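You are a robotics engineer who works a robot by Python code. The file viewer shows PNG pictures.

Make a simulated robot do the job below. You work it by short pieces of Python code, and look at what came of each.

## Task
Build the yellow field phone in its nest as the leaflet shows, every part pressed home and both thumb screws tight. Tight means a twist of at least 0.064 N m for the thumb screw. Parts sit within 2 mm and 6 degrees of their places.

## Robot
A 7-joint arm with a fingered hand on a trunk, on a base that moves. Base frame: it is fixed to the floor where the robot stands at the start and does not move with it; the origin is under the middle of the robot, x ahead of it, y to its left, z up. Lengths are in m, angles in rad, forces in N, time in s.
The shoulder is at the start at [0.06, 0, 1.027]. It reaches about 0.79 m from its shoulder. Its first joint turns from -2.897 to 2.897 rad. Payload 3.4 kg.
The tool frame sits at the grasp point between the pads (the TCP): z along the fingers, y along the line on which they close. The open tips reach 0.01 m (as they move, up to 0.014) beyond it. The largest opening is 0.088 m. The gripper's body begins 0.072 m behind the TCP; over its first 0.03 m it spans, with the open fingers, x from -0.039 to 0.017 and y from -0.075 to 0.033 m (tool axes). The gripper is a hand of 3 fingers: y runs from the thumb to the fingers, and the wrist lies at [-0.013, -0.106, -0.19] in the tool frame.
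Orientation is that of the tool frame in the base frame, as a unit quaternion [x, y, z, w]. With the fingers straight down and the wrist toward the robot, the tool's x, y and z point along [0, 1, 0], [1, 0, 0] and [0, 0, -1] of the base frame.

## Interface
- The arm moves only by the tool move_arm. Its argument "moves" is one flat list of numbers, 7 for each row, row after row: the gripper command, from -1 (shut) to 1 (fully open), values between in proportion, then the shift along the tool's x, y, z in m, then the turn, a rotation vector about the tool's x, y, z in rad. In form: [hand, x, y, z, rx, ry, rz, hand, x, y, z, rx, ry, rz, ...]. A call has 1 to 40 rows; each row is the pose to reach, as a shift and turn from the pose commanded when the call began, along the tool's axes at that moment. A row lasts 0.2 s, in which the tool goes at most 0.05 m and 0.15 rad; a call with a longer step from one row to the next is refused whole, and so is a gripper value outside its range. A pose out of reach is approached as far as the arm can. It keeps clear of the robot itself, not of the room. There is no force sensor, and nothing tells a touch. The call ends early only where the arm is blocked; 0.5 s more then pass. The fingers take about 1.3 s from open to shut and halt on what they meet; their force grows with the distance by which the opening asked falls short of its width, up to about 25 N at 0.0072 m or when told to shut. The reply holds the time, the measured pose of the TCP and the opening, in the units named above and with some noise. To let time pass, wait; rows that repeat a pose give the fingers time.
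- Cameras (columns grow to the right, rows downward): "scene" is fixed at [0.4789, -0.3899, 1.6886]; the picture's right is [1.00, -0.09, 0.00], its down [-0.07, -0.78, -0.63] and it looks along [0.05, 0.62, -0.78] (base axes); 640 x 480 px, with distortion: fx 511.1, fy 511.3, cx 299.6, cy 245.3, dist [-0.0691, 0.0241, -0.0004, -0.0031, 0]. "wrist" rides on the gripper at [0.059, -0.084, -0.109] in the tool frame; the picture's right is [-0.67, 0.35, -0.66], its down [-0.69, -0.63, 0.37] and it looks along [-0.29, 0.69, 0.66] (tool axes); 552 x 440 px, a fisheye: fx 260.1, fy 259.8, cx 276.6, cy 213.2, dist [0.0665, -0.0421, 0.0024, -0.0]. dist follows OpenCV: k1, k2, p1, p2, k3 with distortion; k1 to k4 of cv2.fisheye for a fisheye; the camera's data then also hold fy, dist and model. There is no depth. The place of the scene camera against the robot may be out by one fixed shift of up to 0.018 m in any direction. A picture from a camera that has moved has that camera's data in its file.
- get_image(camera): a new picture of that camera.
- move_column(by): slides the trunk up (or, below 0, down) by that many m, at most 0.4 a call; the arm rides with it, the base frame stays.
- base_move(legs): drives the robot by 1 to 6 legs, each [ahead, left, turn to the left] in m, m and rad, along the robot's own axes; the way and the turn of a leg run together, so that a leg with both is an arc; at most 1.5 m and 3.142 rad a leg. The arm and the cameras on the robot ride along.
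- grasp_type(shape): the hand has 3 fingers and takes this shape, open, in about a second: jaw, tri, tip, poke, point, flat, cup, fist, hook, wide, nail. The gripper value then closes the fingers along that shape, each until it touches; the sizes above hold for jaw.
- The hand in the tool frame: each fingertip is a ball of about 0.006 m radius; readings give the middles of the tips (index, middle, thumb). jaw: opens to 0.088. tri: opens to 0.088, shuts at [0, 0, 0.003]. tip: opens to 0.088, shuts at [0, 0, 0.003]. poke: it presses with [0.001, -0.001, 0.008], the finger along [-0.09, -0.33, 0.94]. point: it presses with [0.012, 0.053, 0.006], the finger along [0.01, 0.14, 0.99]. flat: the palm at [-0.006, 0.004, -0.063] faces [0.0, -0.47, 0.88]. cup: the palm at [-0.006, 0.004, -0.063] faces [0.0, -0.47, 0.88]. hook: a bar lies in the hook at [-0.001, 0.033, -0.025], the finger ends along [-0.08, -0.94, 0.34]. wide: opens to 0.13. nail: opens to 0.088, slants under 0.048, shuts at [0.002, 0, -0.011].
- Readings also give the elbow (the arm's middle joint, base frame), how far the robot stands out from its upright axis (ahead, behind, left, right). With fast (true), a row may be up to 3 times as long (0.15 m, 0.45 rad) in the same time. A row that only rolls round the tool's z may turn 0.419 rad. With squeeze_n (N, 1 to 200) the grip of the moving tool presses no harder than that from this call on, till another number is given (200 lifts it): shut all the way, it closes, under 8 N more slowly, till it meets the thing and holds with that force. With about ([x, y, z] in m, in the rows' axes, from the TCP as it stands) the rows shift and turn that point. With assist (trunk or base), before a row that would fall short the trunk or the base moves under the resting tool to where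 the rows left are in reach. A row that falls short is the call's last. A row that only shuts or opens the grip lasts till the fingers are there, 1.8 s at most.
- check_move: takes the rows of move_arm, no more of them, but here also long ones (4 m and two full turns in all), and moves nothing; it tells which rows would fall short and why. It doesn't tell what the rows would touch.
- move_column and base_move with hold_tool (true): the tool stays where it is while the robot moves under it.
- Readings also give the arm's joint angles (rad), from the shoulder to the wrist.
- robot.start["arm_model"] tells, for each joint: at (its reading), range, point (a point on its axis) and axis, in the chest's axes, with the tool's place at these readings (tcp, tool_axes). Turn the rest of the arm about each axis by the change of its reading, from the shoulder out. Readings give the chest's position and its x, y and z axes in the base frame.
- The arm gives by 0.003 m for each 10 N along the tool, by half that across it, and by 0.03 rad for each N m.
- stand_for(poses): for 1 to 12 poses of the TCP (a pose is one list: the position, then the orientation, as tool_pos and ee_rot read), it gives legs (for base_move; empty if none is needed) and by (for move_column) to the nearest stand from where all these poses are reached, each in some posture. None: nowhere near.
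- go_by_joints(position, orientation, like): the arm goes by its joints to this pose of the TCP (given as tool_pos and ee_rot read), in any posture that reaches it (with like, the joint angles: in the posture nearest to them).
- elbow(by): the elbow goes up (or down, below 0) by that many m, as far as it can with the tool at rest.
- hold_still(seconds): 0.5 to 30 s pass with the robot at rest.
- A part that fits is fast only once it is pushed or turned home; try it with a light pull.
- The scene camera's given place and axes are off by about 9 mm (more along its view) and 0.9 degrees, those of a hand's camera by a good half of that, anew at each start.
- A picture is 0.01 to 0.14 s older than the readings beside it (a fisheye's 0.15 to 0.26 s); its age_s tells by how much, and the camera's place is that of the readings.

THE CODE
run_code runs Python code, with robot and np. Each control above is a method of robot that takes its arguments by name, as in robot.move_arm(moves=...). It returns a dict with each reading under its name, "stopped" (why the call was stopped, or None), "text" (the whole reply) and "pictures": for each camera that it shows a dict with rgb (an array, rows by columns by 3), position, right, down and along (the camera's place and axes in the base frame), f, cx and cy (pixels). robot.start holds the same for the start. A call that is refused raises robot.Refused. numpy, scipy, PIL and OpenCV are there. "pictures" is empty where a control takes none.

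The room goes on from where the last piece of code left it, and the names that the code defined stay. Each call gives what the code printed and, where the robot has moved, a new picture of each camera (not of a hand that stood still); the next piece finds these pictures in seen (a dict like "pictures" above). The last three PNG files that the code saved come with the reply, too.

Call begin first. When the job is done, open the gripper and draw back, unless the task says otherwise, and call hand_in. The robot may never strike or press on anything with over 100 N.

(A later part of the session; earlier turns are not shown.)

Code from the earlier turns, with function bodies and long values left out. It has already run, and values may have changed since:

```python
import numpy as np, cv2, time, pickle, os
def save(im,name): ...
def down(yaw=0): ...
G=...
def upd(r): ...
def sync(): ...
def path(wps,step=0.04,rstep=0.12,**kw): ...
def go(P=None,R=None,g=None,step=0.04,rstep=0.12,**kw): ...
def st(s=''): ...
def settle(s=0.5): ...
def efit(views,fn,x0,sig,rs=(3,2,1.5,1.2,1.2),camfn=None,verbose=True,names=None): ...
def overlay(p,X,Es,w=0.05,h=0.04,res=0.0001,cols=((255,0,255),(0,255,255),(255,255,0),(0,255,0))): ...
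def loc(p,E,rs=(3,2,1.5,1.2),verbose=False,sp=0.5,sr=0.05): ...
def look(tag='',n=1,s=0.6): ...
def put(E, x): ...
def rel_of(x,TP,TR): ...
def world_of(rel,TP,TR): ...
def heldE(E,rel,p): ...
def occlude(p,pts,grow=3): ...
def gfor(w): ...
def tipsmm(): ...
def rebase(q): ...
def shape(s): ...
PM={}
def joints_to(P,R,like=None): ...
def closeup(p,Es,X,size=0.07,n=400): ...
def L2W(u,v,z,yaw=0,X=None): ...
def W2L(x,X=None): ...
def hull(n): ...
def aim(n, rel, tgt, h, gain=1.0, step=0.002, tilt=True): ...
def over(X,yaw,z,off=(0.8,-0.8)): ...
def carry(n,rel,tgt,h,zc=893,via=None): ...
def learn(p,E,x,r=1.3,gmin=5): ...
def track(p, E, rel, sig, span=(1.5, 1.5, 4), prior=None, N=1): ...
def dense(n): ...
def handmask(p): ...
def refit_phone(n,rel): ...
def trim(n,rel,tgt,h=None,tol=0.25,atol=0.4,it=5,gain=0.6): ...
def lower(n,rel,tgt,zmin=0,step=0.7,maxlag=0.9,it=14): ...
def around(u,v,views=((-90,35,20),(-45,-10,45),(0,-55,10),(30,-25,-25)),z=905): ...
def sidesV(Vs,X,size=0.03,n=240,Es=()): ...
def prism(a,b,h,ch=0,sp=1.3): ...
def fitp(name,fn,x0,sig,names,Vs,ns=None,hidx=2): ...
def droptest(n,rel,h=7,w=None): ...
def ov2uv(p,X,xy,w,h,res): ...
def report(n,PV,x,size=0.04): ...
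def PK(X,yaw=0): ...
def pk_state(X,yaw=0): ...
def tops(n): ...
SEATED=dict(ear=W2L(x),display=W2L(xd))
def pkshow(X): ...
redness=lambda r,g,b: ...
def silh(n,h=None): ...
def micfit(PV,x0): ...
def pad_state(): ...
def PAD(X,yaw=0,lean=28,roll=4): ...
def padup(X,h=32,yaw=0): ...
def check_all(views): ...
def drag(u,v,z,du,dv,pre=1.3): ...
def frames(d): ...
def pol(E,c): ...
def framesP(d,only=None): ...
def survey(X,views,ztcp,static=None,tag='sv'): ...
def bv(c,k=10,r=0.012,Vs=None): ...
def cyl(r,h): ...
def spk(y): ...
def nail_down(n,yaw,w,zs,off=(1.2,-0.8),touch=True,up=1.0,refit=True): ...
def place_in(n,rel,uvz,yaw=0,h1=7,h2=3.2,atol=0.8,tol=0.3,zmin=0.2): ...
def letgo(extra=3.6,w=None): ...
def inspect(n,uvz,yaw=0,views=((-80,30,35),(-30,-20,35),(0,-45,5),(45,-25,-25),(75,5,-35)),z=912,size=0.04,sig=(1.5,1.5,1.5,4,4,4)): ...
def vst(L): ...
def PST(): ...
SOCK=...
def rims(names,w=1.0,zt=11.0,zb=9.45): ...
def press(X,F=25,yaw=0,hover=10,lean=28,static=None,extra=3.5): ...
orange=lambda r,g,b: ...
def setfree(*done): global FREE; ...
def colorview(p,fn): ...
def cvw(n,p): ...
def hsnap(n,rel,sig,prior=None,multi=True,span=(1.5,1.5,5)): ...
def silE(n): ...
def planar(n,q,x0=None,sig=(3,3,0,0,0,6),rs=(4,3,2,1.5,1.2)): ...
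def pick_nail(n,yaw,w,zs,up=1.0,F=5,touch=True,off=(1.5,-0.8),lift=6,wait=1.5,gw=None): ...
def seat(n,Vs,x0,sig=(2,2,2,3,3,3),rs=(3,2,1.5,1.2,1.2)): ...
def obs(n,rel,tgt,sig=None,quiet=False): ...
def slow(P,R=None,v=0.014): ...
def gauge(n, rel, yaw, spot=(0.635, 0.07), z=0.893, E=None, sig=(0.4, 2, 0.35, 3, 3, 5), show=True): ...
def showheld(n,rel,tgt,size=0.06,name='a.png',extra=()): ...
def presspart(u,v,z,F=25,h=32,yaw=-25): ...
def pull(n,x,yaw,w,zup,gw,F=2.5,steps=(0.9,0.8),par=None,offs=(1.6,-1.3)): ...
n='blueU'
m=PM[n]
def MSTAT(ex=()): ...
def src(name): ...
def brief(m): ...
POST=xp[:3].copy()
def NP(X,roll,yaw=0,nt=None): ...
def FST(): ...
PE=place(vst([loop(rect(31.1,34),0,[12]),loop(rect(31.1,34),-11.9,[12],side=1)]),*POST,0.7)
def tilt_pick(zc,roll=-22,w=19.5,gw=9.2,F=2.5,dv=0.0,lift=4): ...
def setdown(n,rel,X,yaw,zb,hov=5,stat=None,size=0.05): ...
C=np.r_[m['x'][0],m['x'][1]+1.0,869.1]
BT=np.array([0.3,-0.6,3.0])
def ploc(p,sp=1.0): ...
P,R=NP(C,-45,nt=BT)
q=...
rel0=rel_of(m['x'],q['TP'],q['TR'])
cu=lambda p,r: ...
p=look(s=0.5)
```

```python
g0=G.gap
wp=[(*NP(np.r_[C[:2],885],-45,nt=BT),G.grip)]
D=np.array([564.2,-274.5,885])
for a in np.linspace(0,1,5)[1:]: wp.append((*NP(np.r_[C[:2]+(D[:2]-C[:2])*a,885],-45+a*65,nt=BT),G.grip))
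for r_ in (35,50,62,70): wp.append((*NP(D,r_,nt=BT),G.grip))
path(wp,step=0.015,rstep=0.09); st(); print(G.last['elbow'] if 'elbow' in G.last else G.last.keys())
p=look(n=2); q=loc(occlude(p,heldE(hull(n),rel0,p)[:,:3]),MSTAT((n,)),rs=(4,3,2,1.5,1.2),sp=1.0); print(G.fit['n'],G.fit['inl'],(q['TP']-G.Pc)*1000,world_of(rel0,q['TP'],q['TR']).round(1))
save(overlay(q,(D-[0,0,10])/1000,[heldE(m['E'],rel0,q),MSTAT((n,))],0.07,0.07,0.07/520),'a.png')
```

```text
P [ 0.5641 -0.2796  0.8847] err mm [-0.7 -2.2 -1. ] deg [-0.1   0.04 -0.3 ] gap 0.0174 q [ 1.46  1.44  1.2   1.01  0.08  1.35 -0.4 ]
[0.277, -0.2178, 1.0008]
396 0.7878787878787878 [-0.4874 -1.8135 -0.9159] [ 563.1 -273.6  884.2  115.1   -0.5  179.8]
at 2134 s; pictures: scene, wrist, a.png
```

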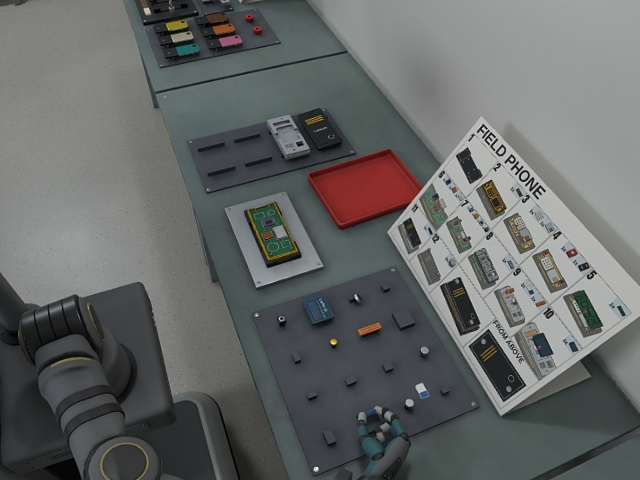

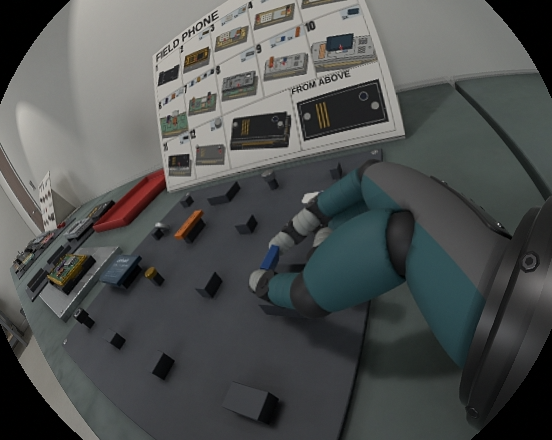

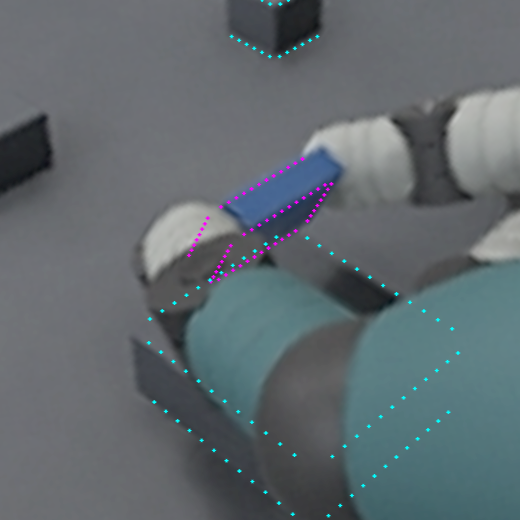

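```python
rebase(q); pin=lambda q:(q['TP']*1000+q['TR']@BT)
print(pin(q))
for zt in (878,875.6,874.4):
    go(G.Pc+[0,0,(zt-pin(q)[2])/1000],step=0.002); p=look(); q=loc(occlude(p,heldE(hull(n),rel0,p)[:,:3]),MSTAT((n,)),sp=0.8); print(pin(q).round(1),((q['TP']-G.Pc)*1000).round(1),G.gap)
A=overlay(q,(D-[0,0,12])/1000,[heldE(m['E'],rel0,q)],0.06,0.06,0.06/320)
go(g=gfor(0.025)); p=look(s=1.0); B=overlay(p,(D-[0,0,12])/1000,[],0.06,0.06,0.06/320)
go(G.Pc+[0,0,0.02],step=0.004); p=look(); Cc=overlay(p,(D-[0,0,12])/1000,[],0.06,0.06,0.06/320)
save(np.hstack([A,B,Cc]),'a.png')
```

```text
[ 563.722  -276.3153  884.0696]
[ 563.8 -277.   878.1] [ 0.1 -0.7  0.1] 0.0173
[ 563.6 -276.7  875.6] [-0.1 -0.4  0.2] 0.0194
[ 563.5 -276.1  874.3] [-0.2  0.2  0.1] 0.0194
at 2143 s; pictures: scene, wrist, a.png
```

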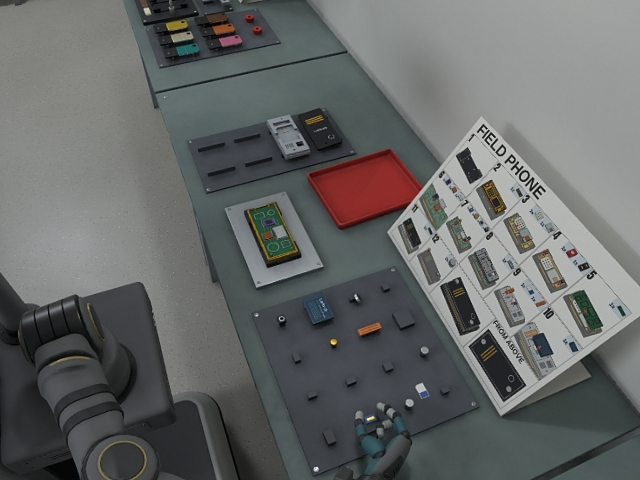

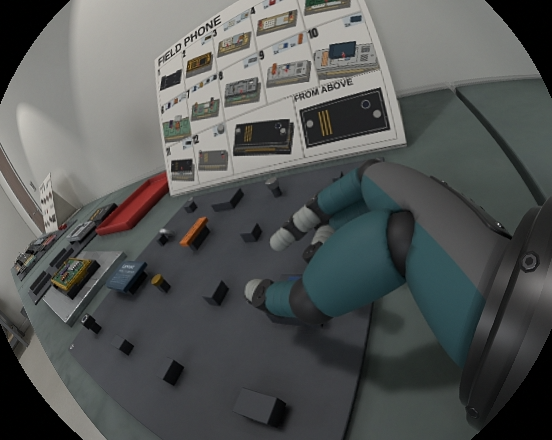

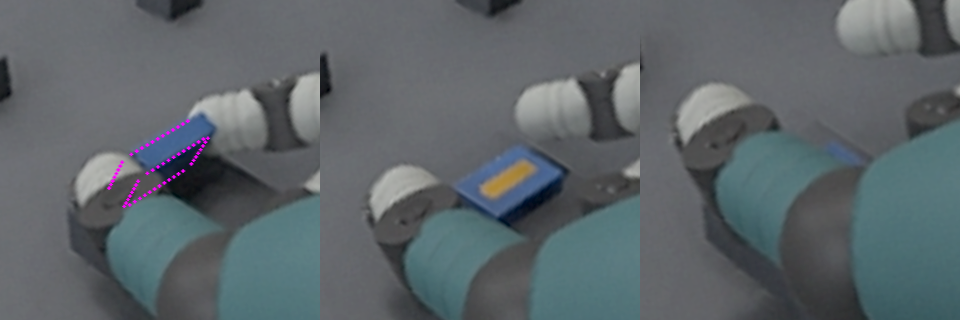

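```python
PM['blueU']['gone']=True; n='blue'; m=PM[n]
for k in ('frozen','relp','L_'): m.pop(k,None)
m['gone']=False; m['x']=np.array([564,-282,866.4,0,0,0.])
path([(*NP([564,-277,915],45,nt=BT),G.grip),(*NP([570,-277,915],0,nt=BT),G.grip)],step=0.02); shape('nail'); go(g=gfor(0.02))
PV=survey(m['x'][:2],((30,-25,-25),(0,-40,5),(-40,-20,30)),905,MSTAT((n,)))
best_=None
for dv in (-4,-2,0,2,4):
  for du in (-2,0,2):
    x=efit(PV,lambda x:put(m['E'],x),m['x']+[du,dv,0,0,0,0],[3,3,0,0,0,8],rs=(4,3,2,1.5,1.2),verbose=False); s=G.fit['n']*G.fit['inl']
    if best_ is None or s>best_[0]: best_=(s,x)
x=efit(PV,lambda x:put(m['E'],x),best_[1],[2,2,1,0,0,5],rs=(2,1.5,1.2),names='u v z rx ry yaw'); m['x']=x
save(np.hstack([overlay(q,POST/1000,[put(m['E'],x),PE],0.05,0.05,0.05/280) for q in PV]),'a.png'); st()
```

```text
u=565.04 v=-281.59 z=866.89 rx=0.00 ry=0.00 yaw=-0.06 | n 219 med 0.13 inl 0.84 maxsd 0.24
 P [ 0.5696 -0.3516  0.9053] err mm [-0.6 -0.1  0.3] deg [ 0.25 -0.04 -0.2 ] gap 0.021 q [ 1.18  0.47  0.64  1.64 -0.58  0.52  0.44]
at 2156 s; pictures: scene, wrist, a.png
```

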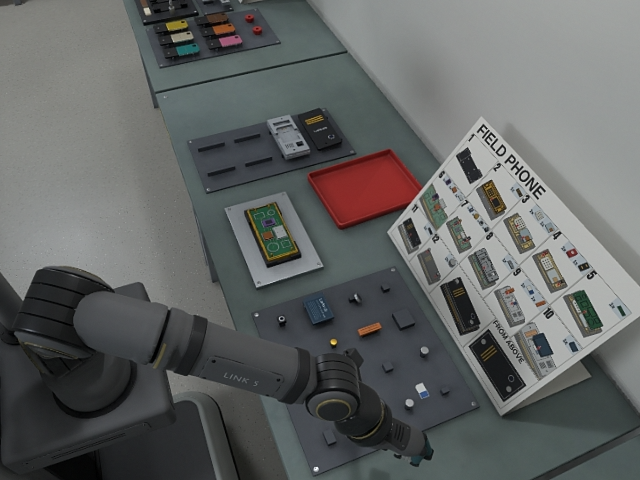

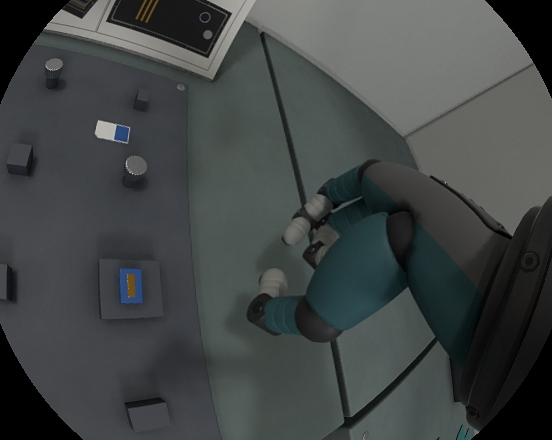

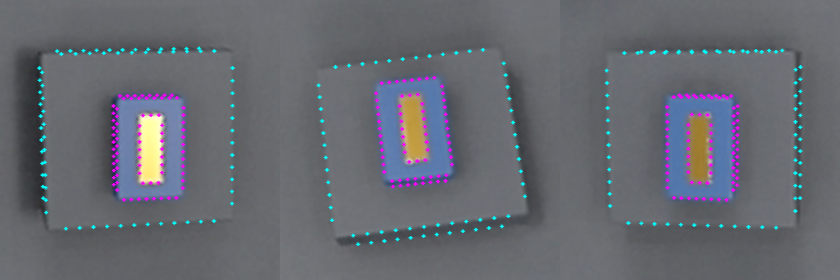

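```python
m['x'][2]=866.7
go(*over(m['x'],0,900))
rel=pick_nail(n,0,19.5,865.7,up=2.2,F=2.5,off=(2.2,-1.8),gw=9.2,lift=3,wait=4); st()
```

```text
blue=565.01 v=-281.62 z=866.70 rx=0.00 ry=0.00 yaw=-0.24 | n 70 med 0.32 inl 0.61 maxsd 0.44
TCP err [-0.4  0.3  0.2] rel0 [-1.4  1.9  1.6 -0.2  0.  -0.2] [[1.5, 16.5, -10.2], [1.4, -17.1, -11.0]]
2166.8 0.0138 rel [-1.5  1.9  1.6 -0.2  1.6  2.1] n55 i0.87
2168.1 0.0137 rel [-1.8  1.8  1.1 -3.6  3.   1.5] n58 i0.79
2172.6 0.0137 rel [-1.7  1.7  1.  -4.9  3.5  1.5] n59 i0.80
 P [ 0.5668 -0.2825  0.8674] err mm [ 0.3  1.2 -0.5] deg [ 0.16 -0.02 -0.1 ] gap 0.0137 q [ 1.57  0.72  1.13  1.76 -0.45  0.52 -0.4 ]
at 2173 s; pictures: scene, wrist, a.png
```

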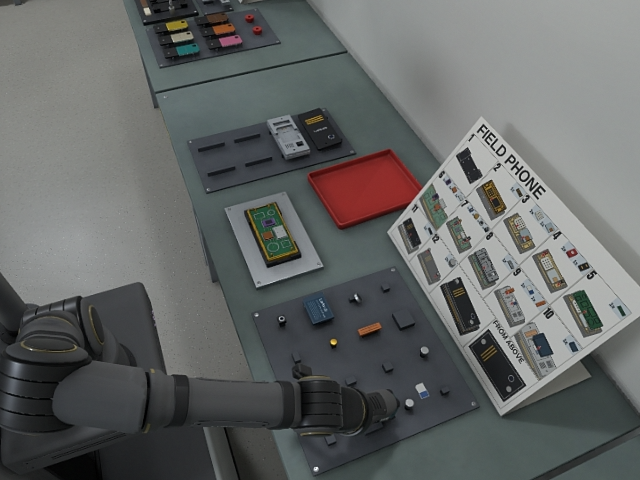

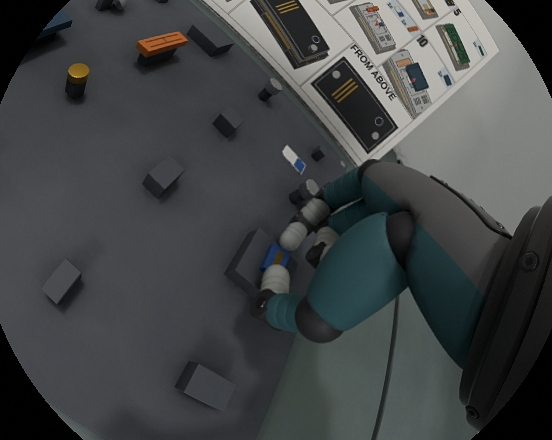

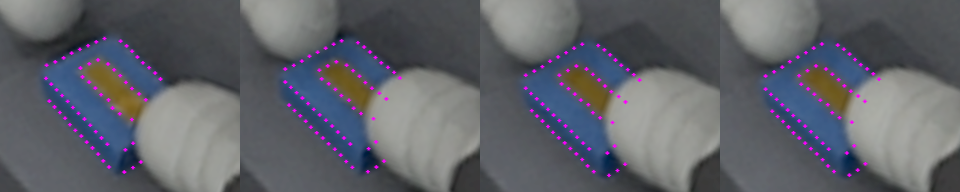

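```python
G.T=[]
for k in range(3):
    settle(2); rel=hsnap(n,rel,(0.3,1,0.5,2,2,3),m['anchor'],span=(0.5,0.5,2)); print(tipsmm()[::2])
save(np.hstack([cv2.resize(t,None,fx=1.3,fy=1.3) for t in G.T]),'a.png')
```

```text
2175.1 0.0137 rel [-1.7  1.7  1.  -5.1  3.7  1.4] n59 i0.81
[[2.0, 11.7, -9.7], [0.8, -15.5, -12.1]]
2177.6 0.0137 rel [-1.7  1.7  1.  -5.3  3.9  1.5] n59 i0.81
[[2.0, 11.7, -9.7], [0.8, -15.5, -12.1]]
2180.1 0.0137 rel [-1.7  1.7  1.  -5.3  3.7  1.5] n59 i0.76
[[2.0, 11.7, -9.7], [0.8, -15.5, -12.1]]
at 2180 s; pictures: scene, wrist, a.png
```

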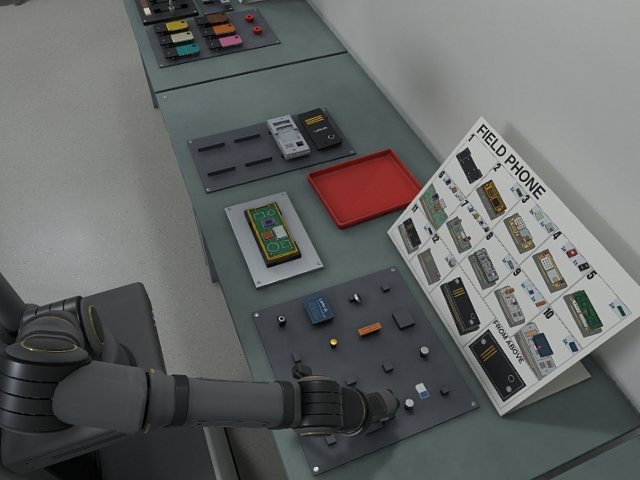

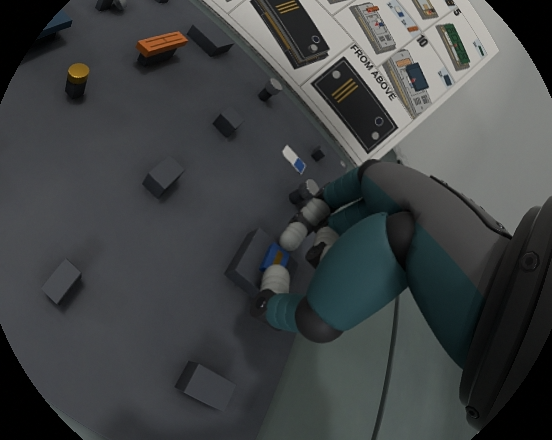

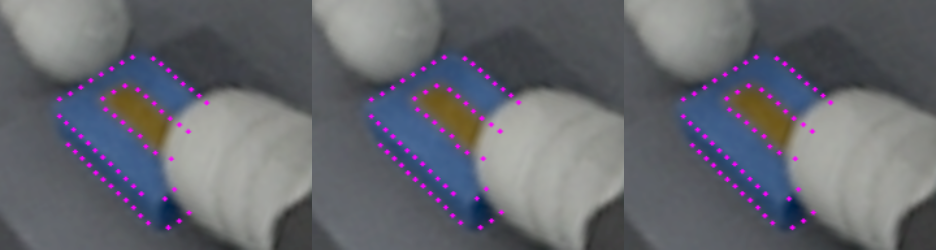

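```python
m['frozen']=True; G.gimg=None; G.zc=889; G.area='phone'; m['gone']=True
uvz=(-12,45,9.7); T=lambda: L2W(*uvz,0)
carry(n,rel,T(),10,zc=889); G.T=[]
r2=hsnap(n,rel,(0.3,1,0.5,2,2,3),m['anchor'],span=(0.5,0.5,2))
refit_phone(n,rel); tgt=T(); rel=obs(n,rel,tgt); rebase(G.q_)
showheld(n,rel,tgt,0.05,extra=[put(G.PH,G.XS)]); st()
```

```text
2190.0 0.0124 rel [-1.8  2.2  1.1 -5.2  4.2 -0.1] n32 i0.50
phone [0.53 0.39 0.   0.   0.   0.1 ] n 120 inl 0.73
loc i0.79 | off [-0.85  0.33  8.34 -0.23  0.07  0.12] lag -2.2 0.0124
 P [0.5296 0.1824 0.8871] err mm [1.3 0.1 1.3] deg [ 0.09 -0.04  0.05] gap 0.0124 q [ 1.66 -0.13  2.23  2.16 -0.72  0.34  1.27]
at 2191 s; pictures: scene, wrist, a.png
```

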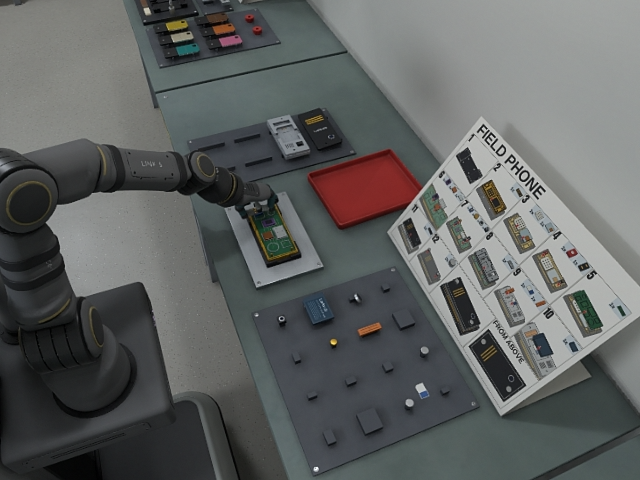

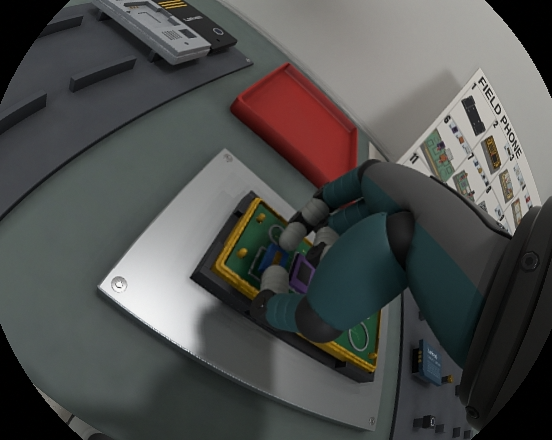

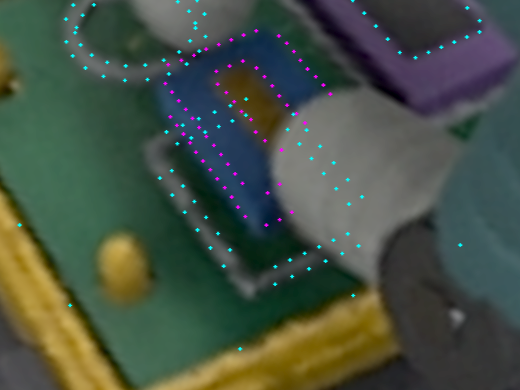

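```python
q=G.q_; r3=track(q,m['E'],r2,(0.3,1,0.4,2,2,3),span=(0.5,0.5,2),prior=(r2[0],r2[2])); print(r3.round(2),G.fit['n'],G.fit['inl'])
rel=(r2+r3)/2; rel=obs(n,rel,tgt)
rel=aim(n,rel,tgt,3.2,0.8,step=0.003); rel=trim(n,rel,tgt,atol=0.8,tol=0.3,it=3)
showheld(n,rel,tgt,0.045,extra=[put(G.PH,G.XS)])
```

```text
[-1.71  1.92  1.11 -6.32  4.98 -0.26] 56 0.6428571428571429
loc i0.81 | off [-0.88  0.73  8.47 -0.67  0.92 -1.55] lag -0.0 0.0124
loc i0.78 | off [-1.04 -0.18  3.32  0.04  0.1   0.  ] lag 0.1 0.0124
loc i0.77 | off [-0.46  0.21  3.98  0.05  0.08 -0.03] lag 0.8 0.0125
loc i0.81 | off [-0.3  -0.32  3.59  0.04  0.08 -0.03] lag 0.4 0.0124
loc i0.82 | off [0.17 0.11 3.23 0.03 0.08 0.02] lag 0.0 0.0124
at 2197 s; pictures: scene, wrist, a.png
```

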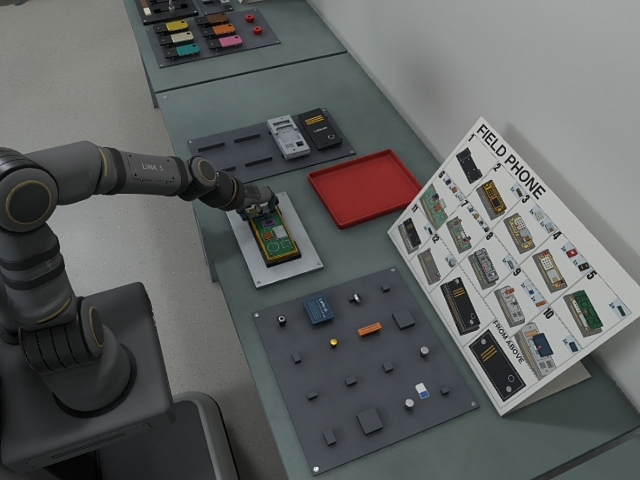

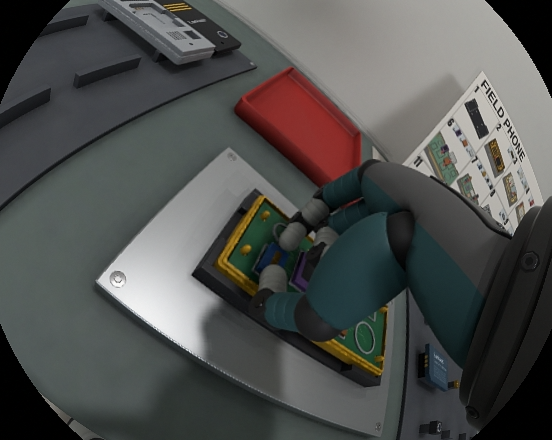

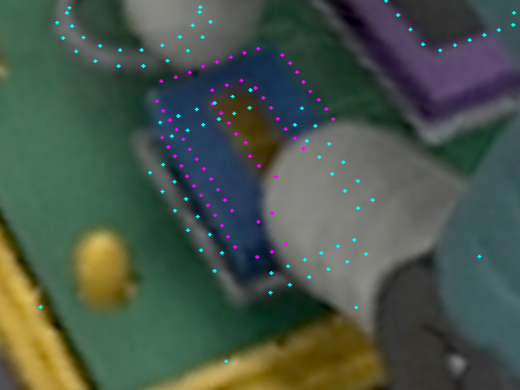

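```python
p=look(n=3); q=loc(occlude(p,heldE(hull(n),rel,p)[:,:3]),PST()); q['mask']=p['mask']
print(src('colorview')[1] if src('colorview') else '')
def blueview(p):
    r=dict(p); a=p['rgb'].astype(np.float32); s=a.sum(2,keepdims=True)+30
    b=np.clip(((a[...,2:3]-0.5*(a[...,0:1]+a[...,1:2]))/s)*600+90,0,255); r['rgb']=np.repeat(b,3,2); r.pop('_b',None); return r
qb=blueview(q); E=m['E']
r4=track(q,E,rel,(1,1,1,4,4,3),span=(1.2,1.2,2)); print(r4.round(2),G.fit['n'],G.fit['inl'],W2L(world_of(r4,q['TP'],q['TR'])).round(2))
X=tgt[:3]/1000+[0,0,0.003]
save(np.hstack([overlay(q,X,[],0.036,0.036,0.036/440),overlay(qb,X,[heldE(E,r4,q)],0.036,0.036,0.036/440)]),'a.png')
```

```text
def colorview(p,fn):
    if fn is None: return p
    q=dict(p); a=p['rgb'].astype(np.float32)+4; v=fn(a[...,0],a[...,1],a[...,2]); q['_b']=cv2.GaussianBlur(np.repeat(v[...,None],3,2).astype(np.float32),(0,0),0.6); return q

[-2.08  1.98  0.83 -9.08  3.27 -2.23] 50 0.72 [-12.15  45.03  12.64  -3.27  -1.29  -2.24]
at 2197 s; pictures: scene, wrist, a.png
```

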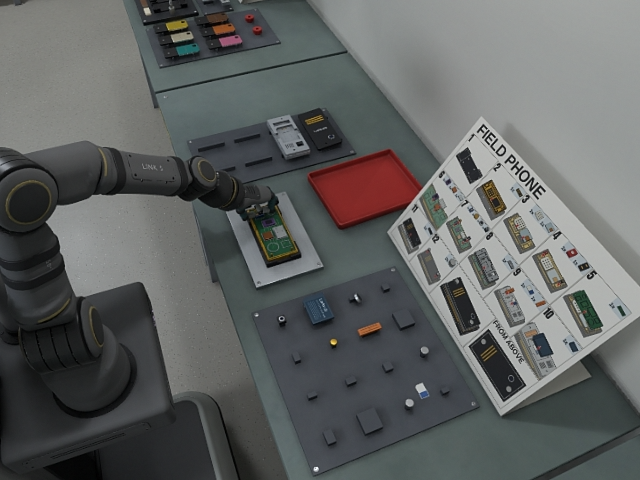

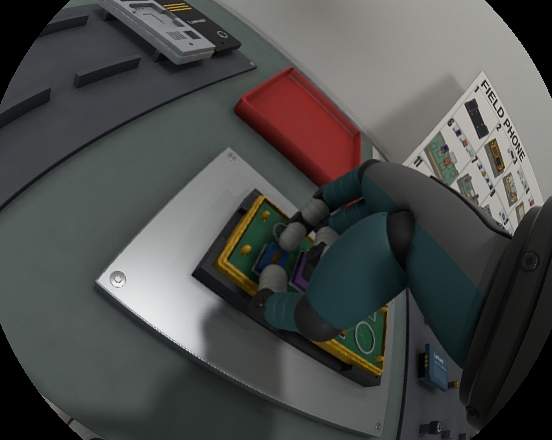

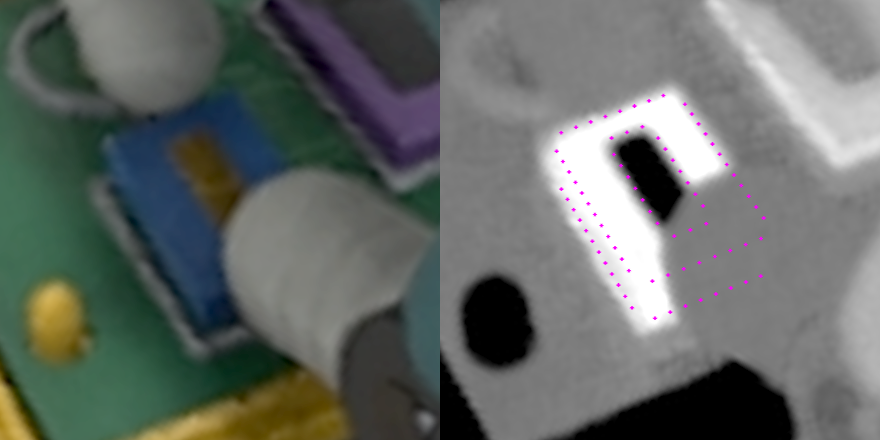

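```python
rel=r4.copy(); rel[0]-=0.25; rel[5]=-1.8; rel=obs(n,rel,tgt)
rel=trim(n,rel,tgt,atol=0.7,tol=0.3,it=3)
rel,lag=lower(n,rel,tgt,step=0.7,maxlag=1.1,zmin=0.2,it=8)
q=G.q_; save(np.hstack([overlay(q,X,[],0.036,0.036,0.036/440),overlay(q,X,[put(E,tgt)],0.036,0.036,0.036/440)]),'a.png')
```

```text
loc i0.81 | off [-0.42  0.06  2.93 -3.27 -1.28 -1.82] lag 0.1 0.0124
loc i0.82 | off [ 0.07  0.    3.24 -3.3  -1.33 -0.77] lag 0.4 0.0124
loc i0.80 | off [-0.2   0.36  3.65 -3.44 -1.41  0.03] lag 0.8 0.0126
loc i0.82 | off [-0.1  -0.21  3.3  -3.44 -1.42  0.04] lag 0.4 0.0126
loc i0.83 | off [ 0.4  -0.18  2.61 -3.43 -1.48  0.08] lag 0.4 0.0122
loc i0.86 | off [ 0.26 -0.04  1.87 -3.42 -1.46  0.06] lag 0.4 0.0122
loc i0.84 | off [ 0.25 -0.12  1.86 -3.42 -1.44  0.04] lag 1.1 0.0122
loc i0.83 | off [-0.27  0.41  0.74 -3.39 -1.43  0.12] lag 0.7 0.0122
loc i0.83 | off [-0.19 -0.08  0.55 -3.4  -1.44  0.1 ] lag 1.2 0.0122
loc i0.86 | off [-0.27  0.04 -0.01 -3.36 -1.39  0.08] lag 1.3 0.0125
at 2208 s; pictures: scene, wrist, a.png
```

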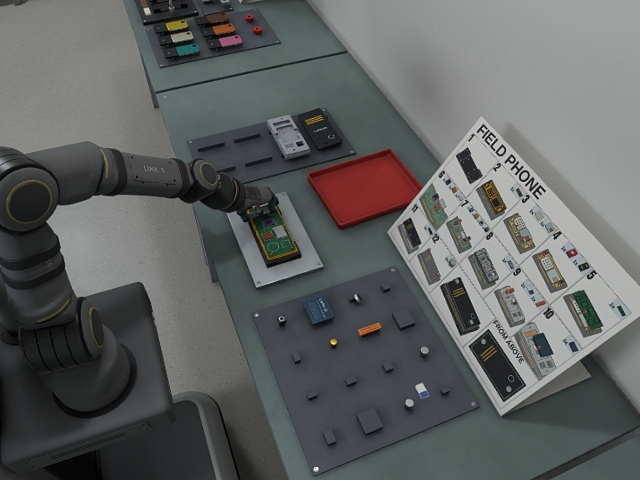

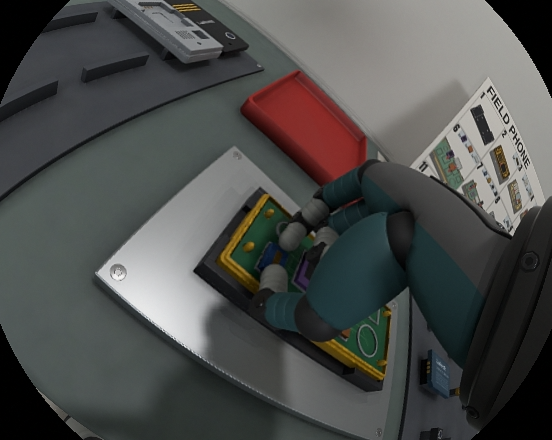

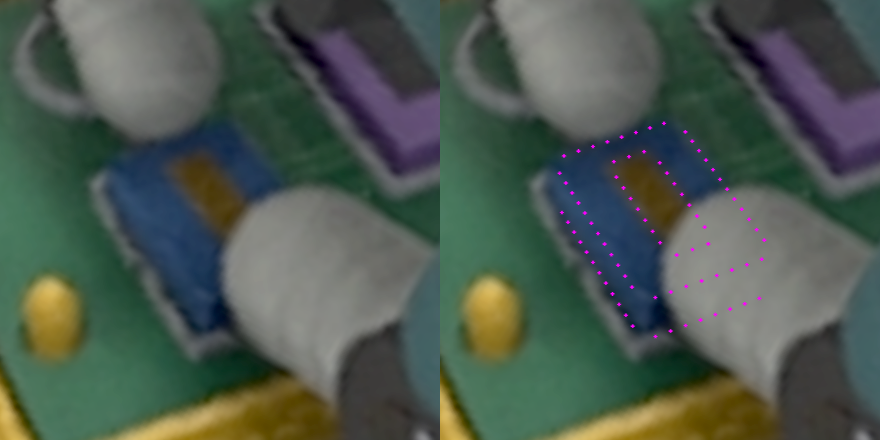

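```python
letgo(); print([k for k in SOCK] if isinstance(SOCK,dict) else type(SOCK))
setfree('blue'); x=inspect(n,uvz); st()
```

```text
['blue', 'purple', 'silver', 'copper', 'camera', 'brass', 'speaker']
phone [-0.15  0.01  0.    0.    0.   -0.06] 0.65
blue in phone [-11.71  45.12   9.42   1.51  -1.82   2.01] n191 i0.81
 P [0.5128 0.1252 0.9118] err mm [-0.8 -0.3 -0.2] deg [ 0.1  -0.35  0.18] gap 0.0164 q [ 1.52 -1.18  1.5   1.66  0.55  1.45  1.37]
at 2225 s; pictures: scene, wrist, a.png
```

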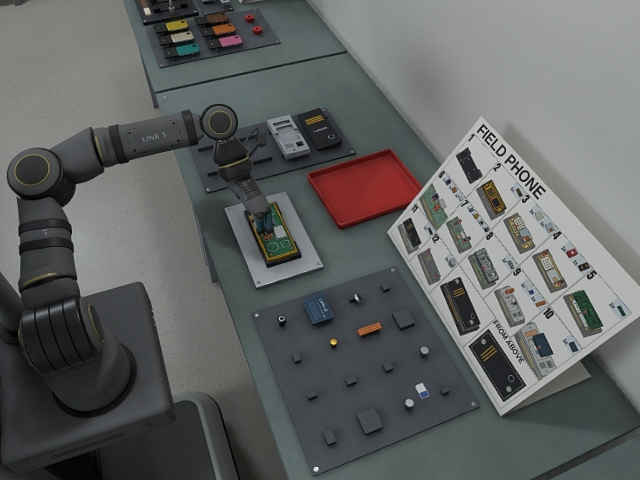

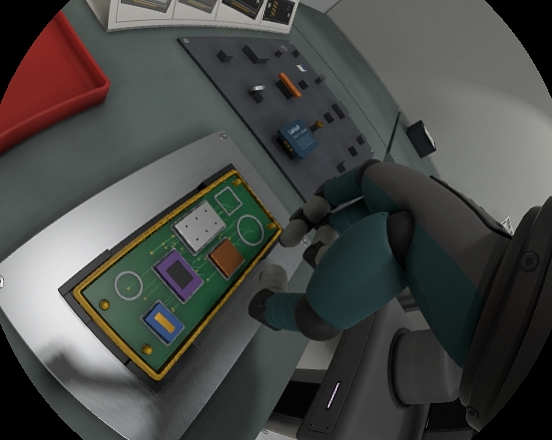

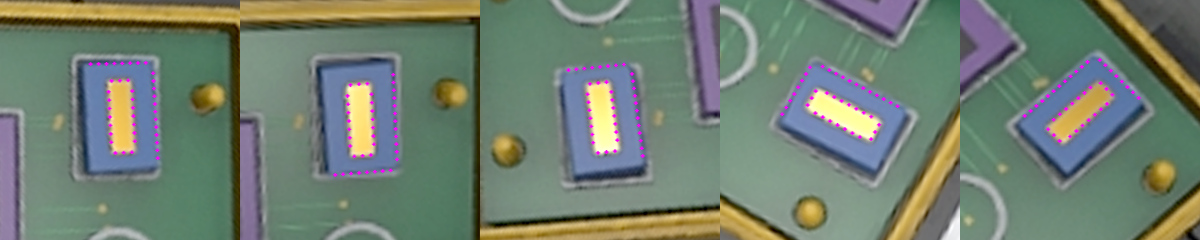

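```python
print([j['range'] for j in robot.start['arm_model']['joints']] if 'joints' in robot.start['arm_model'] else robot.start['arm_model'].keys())
print(src('seed')[1] if src('seed') else '')
o=presspart(-12,45,14.6); st()
```

```text
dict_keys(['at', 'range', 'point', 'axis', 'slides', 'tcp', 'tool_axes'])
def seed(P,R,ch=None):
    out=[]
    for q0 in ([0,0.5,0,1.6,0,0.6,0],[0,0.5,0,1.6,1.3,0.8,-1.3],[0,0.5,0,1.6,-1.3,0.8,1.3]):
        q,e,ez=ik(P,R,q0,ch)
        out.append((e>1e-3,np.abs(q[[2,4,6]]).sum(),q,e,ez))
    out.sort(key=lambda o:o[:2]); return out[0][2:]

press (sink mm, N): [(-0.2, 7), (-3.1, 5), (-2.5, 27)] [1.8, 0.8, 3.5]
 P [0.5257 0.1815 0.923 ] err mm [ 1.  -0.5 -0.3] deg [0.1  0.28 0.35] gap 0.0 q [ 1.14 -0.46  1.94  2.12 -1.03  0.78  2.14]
at 2242 s; pictures: scene, wrist
```

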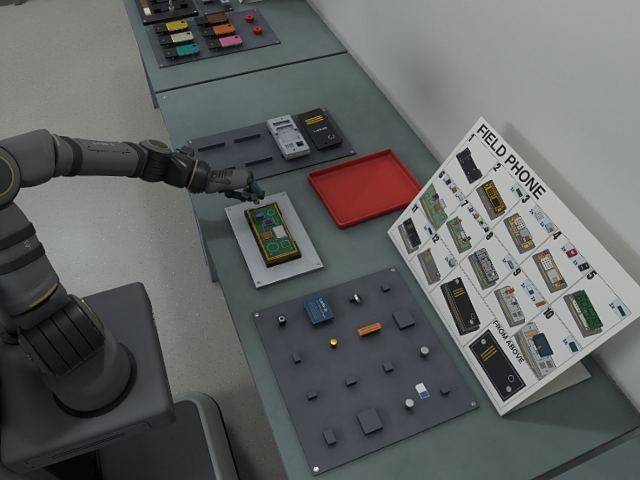

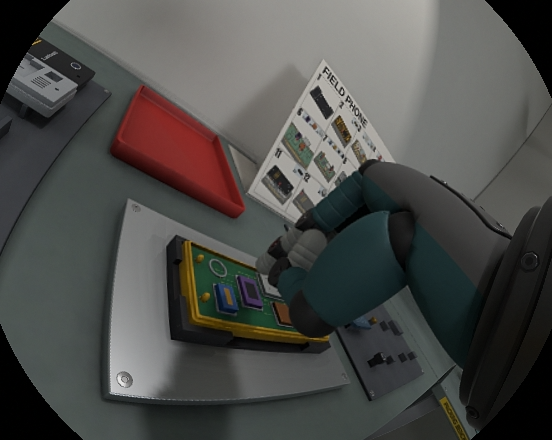

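```python
print(np.round(robot.start['arm_model']['range'],2).tolist())
go(G.Pc+[0,0,0.005],down(-10)); xb=L2W(-11.8,45.1,9.7); pull(n,xb,1,19.5,2.7,9.2,offs=(2.2,-1.8)); st()
```

```text
[[-2.86, 2.86], [-1.47, 2.06], [-2.57, 2.57], [0.03, 2.57], [-2.86, 2.86], [-2.01, 2.01], [-3.0, 3.0]]
blue hand up 0.68 board there up 0.81 [ 0.66  0.3  -0.38] 0.0142
blue hand up 1.52 board there up 1.29 [0.89 0.18 1.26] 0.0141
 P [0.5297 0.1803 0.901 ] err mm [ 0.7 -0.8 -0.1] deg [-0.11 -0.23  0.55] gap 0.0175 q [ 1.57 -0.17  2.14  2.06 -0.44  0.48  0.93]
at 2259 s; pictures: scene, wrist
```

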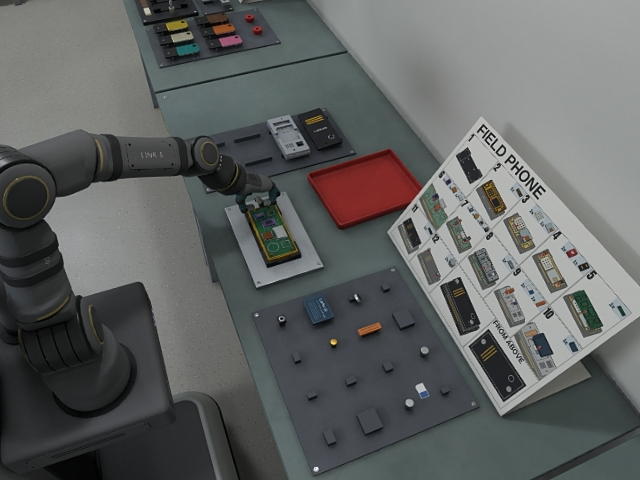

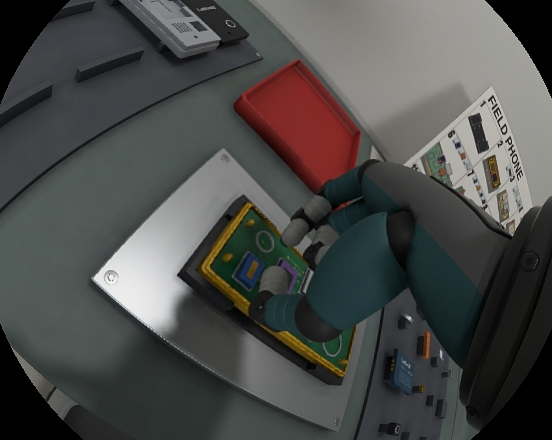

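```python
def column(by): upd(robot.move_column(by=by)); sync()
def unwind(u=0.56,v=0.03,yaw=0):
    go([G.Pc[0],G.Pc[1],0.96],step=0.03); go([u,v,1.02],down(yaw)); column(0.08); joints_to(np.array([u,v,1.1]),down(yaw)); column(-0.08); go([u,v,0.96],down(yaw)); st()
SEATED['blue']=xb if isinstance(SEATED,dict) else None
unwind(); print(G.last['chest'] if 'chest' in G.last else [k for k in G.last if 'chest' in k])
```

```text
joints P [0.5597 0.0307 1.1   ] err mm [-0.3  0.7 -0. ] deg [-0.09 -0.07  0.15] gap 0.0175 q [ 0.   -0.14  0.14  1.92 -0.1   0.73  0.19]
 P [0.5597 0.0304 0.9606] err mm [-0.3  0.4  0.6] deg [ 0.32 -0.04 -0.17] gap 0.0175 q [-0.09 -0.09  0.06  2.06 -0.15  0.53  0.26]
['chest position', 'chest axes']
at 2269 s; pictures: scene, wrist
```

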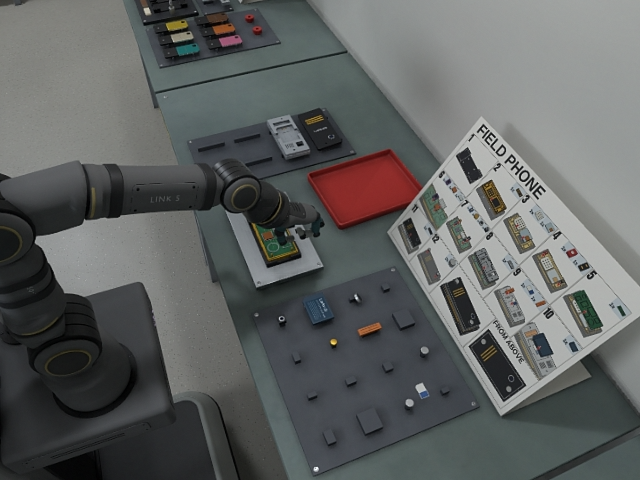

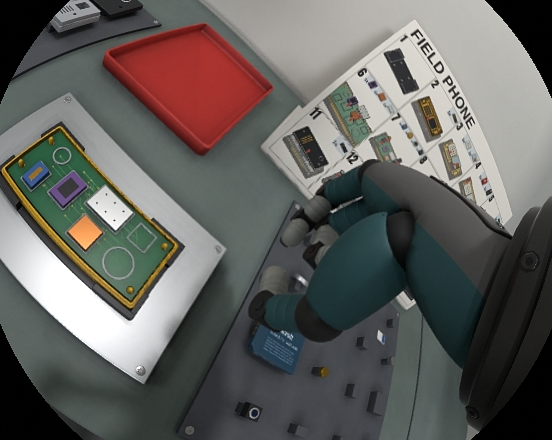

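```python
n='brass'; m=PM[n]; m['sz']=0.03; G.area='mat'; print(brief(m))
go(*over(m['x'],-45,905))
rel=pick_nail(n,-45,14.0,865.7,up=1.7,F=2.5,off=(2.2,-2.2),gw=3.2,lift=3.5,wait=4); st()
```

```text
{'E': (56, 9), 'x': [562.53, -134.46, 866.7, 0.0, 0.0, 0.0], 'd': [11.38, 11.8, 4.08], 'h': 4.08, 'L': 'list', 'sz': 0.03}
brass=562.72 v=-134.45 z=866.70 rx=0.00 ry=0.00 yaw=-0.00 | n 28 med 0.18 inl 0.75 maxsd 0.70
TCP err [ 0.2  0.  -0.1] rel0 [-2.3  2.   2.4 -0.  -0.1 45. ] [[2.3, 12.7, -9.5], [2.4, -14.0, -11.1]]
2279.1 0.0073 rel [-1.6  1.9  2.4  0.2  0.2 40. ] n20 i0.80
2280.4 0.0065 rel [-1.8  2.2  1.9  0.1  1.  43. ] n20 i0.85
2284.9 0.0065 rel [-1.7  2.2  1.9 -0.1  1.  41. ] n20 i0.95
 P [ 0.5633 -0.1374  0.8675] err mm [ 0.6  0.2 -0.4] deg [ 0.11  0.03 -0.03] gap 0.0065 q [ 0.1   0.15 -0.03  2.11 -0.85  0.5   1.34]
at 2285 s; pictures: scene, wrist, a.png
```

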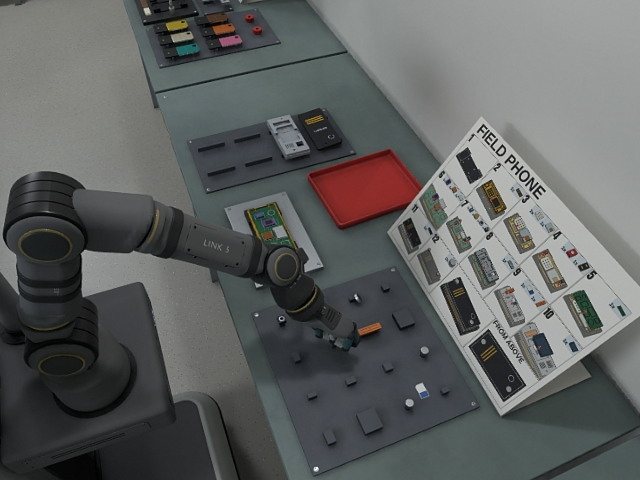

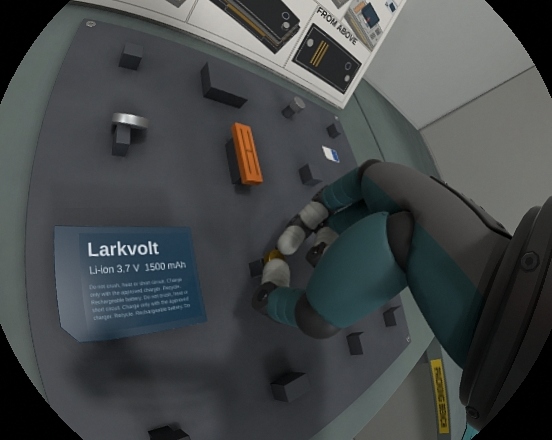

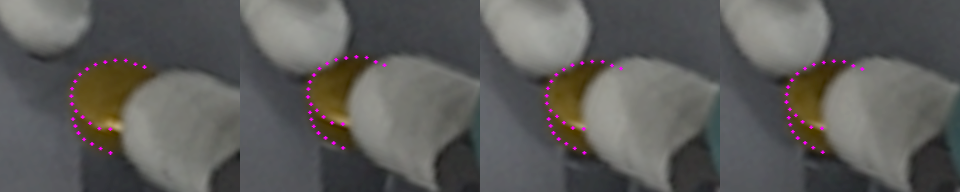

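```python
def to_socket(n,rel,uvz,yaw=0,h=9,zc=889,rounds=False,sig=(0.3,1,0.5,2,2,3)):
    m=PM[n]; m['frozen']=True; G.gimg=None; G.area='phone'; m['gone']=True
    carry(n,rel,L2W(*uvz,yaw),h,zc=zc); G.T=[]
    r2=hsnap(n,rel,sig,m['anchor'],span=(0.5,0.5,0.01 if rounds else 2))
    refit_phone(n,rel); tgt=L2W(*uvz,yaw); rel=obs(n,rel,tgt); rebase(G.q_)
    q=G.q_; X=world_of(rel,q['TP'],q['TR'])[:3]/1000; s=m.get('sz',0.035)*1.25
    save(np.hstack([overlay(q,X,[heldE(m['L_'],rel,q),put(G.PH,G.XS)],s,s,s/420),overlay(q,X,[heldE(m['L_'],r2,q)],s,s,s/420)]),'a.png'); return r2,tgt
rel[5]=45; rel[3:5]=0; uvz=(14,45,9.7)
r2,tgt=to_socket(n,rel,uvz,rounds=True,sig=(0.3,1,0.5,2,2,0.01))
```

```text
2291.9 0.007 rel [-1.8  2.1  2.  -2.  -0.  45. ] n20 i0.60
phone [ 0.68 -0.18  0.    0.    0.    0.32] n 48 inl 0.67
loc i0.87 | off [-0.5   1.1  10.64 -0.05 -0.06 -0.52] lag 0.1 0.0066
at 2293 s; pictures: scene, wrist, a.png
```

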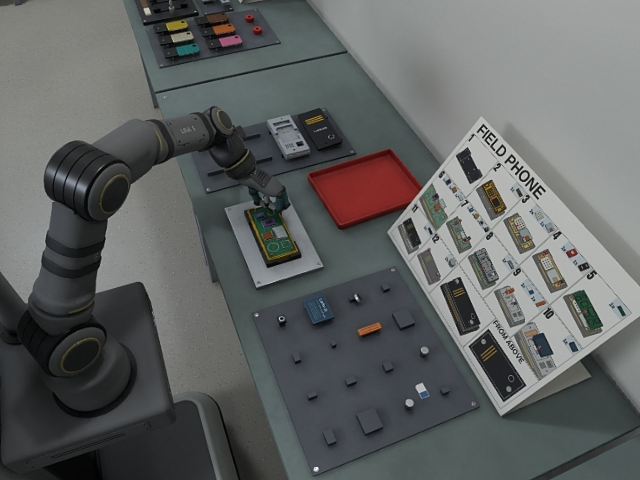

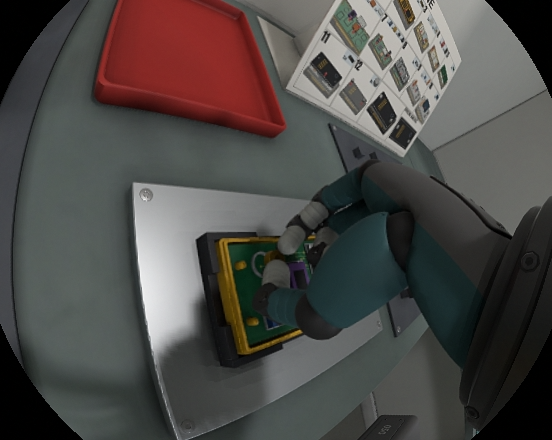

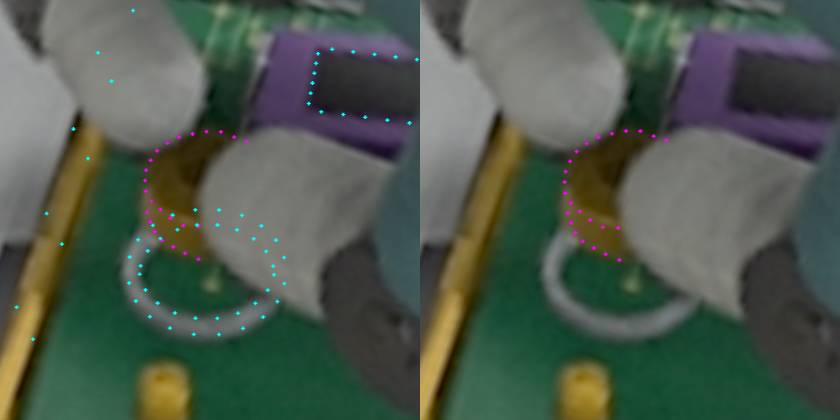

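```python
def insert(n,rel,tgt,atol=0.8,zmin=0.2):
    rel=aim(n,rel,tgt,6,step=0.003); rel=aim(n,rel,tgt,3.0,0.7); rel=trim(n,rel,tgt,atol=atol,tol=0.3,it=4)
    rel,lag=lower(n,rel,tgt,step=0.7,maxlag=1.1,zmin=zmin,it=8)
    q=G.q_; s=PM[n].get('sz',0.035)*1.2; X=tgt[:3]/1000+[0,0,0.002]
    save(np.hstack([overlay(q,X,[],s,s,s/420),overlay(q,X,[put(PM[n]['E'],tgt)],s,s,s/420)]),'a.png'); return rel
rel=insert(n,rel,tgt,atol=3)
```

```text
loc i0.90 | off [ 0.1  -0.3   6.34 -0.08 -0.12 -0.01] lag 0.3 0.0065
loc i0.96 | off [ 0.11 -0.15  3.28 -0.07 -0.12 -0.02] lag 0.6 0.0067
loc i0.94 | off [-0.49 -0.04  1.8  -0.06 -0.08 -0.01] lag -0.1 0.0067
loc i0.95 | off [-0.15 -0.42  1.31 -0.1  -0.1  -0.01] lag 0.1 0.0067
loc i0.97 | off [ 0.56  0.01  0.82 -0.1  -0.09 -0.03] lag 0.3 0.0068
loc i0.96 | off [-0.06  0.07  0.52 -0.07 -0.08 -0.03] lag 0.7 0.007
loc i0.97 | off [ 0.14 -0.51  0.28 -0.04 -0.11 -0.02] lag 1.1 0.0073
loc i0.96 | off [ 0.16 -0.5   0.28 -0.05 -0.12 -0.02] lag 1.8 0.0073
at 2303 s; pictures: scene, wrist, a.png
```

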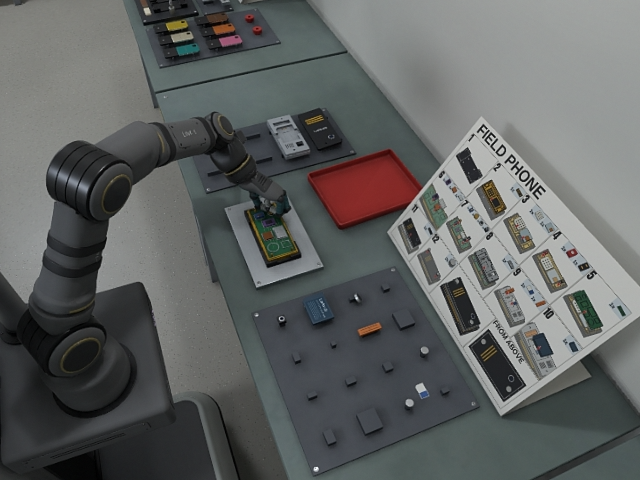

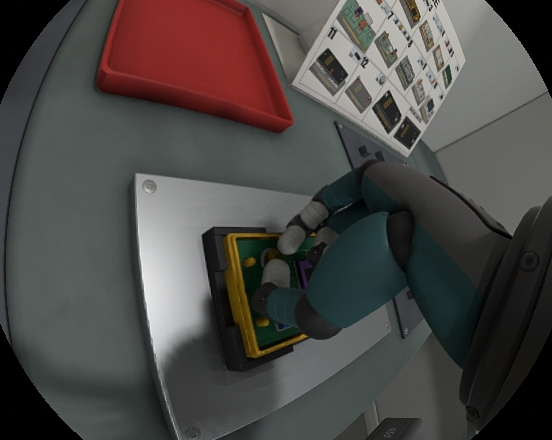

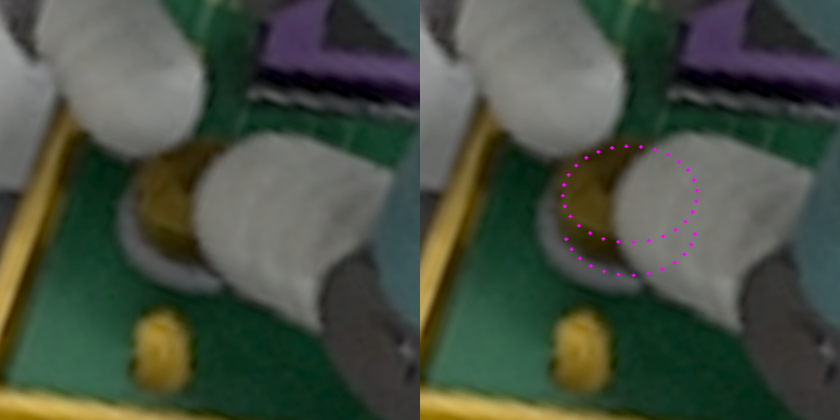

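```python
go(G.Pc+[0,0,0.001],step=0.001); letgo(); setfree('brass'); x=inspect(n,uvz,sig=(1.5,1.5,1.5,4,4,0),size=0.03); st()
```

```text
phone [ 0.49 -0.32  0.    0.    0.    0.01] 0.59
brass in phone [14.03 44.95 10.64 -0.11 -1.77  0.  ] n77 i0.64
 P [0.6365 0.2142 0.9125] err mm [-0.9  0.1  0.5] deg [-0.14 -0.08  0.1 ] gap 0.0112 q [ 0.28  0.87  0.99  1.22 -0.22  0.92 -0.87]
at 2319 s; pictures: scene, wrist, a.png
```

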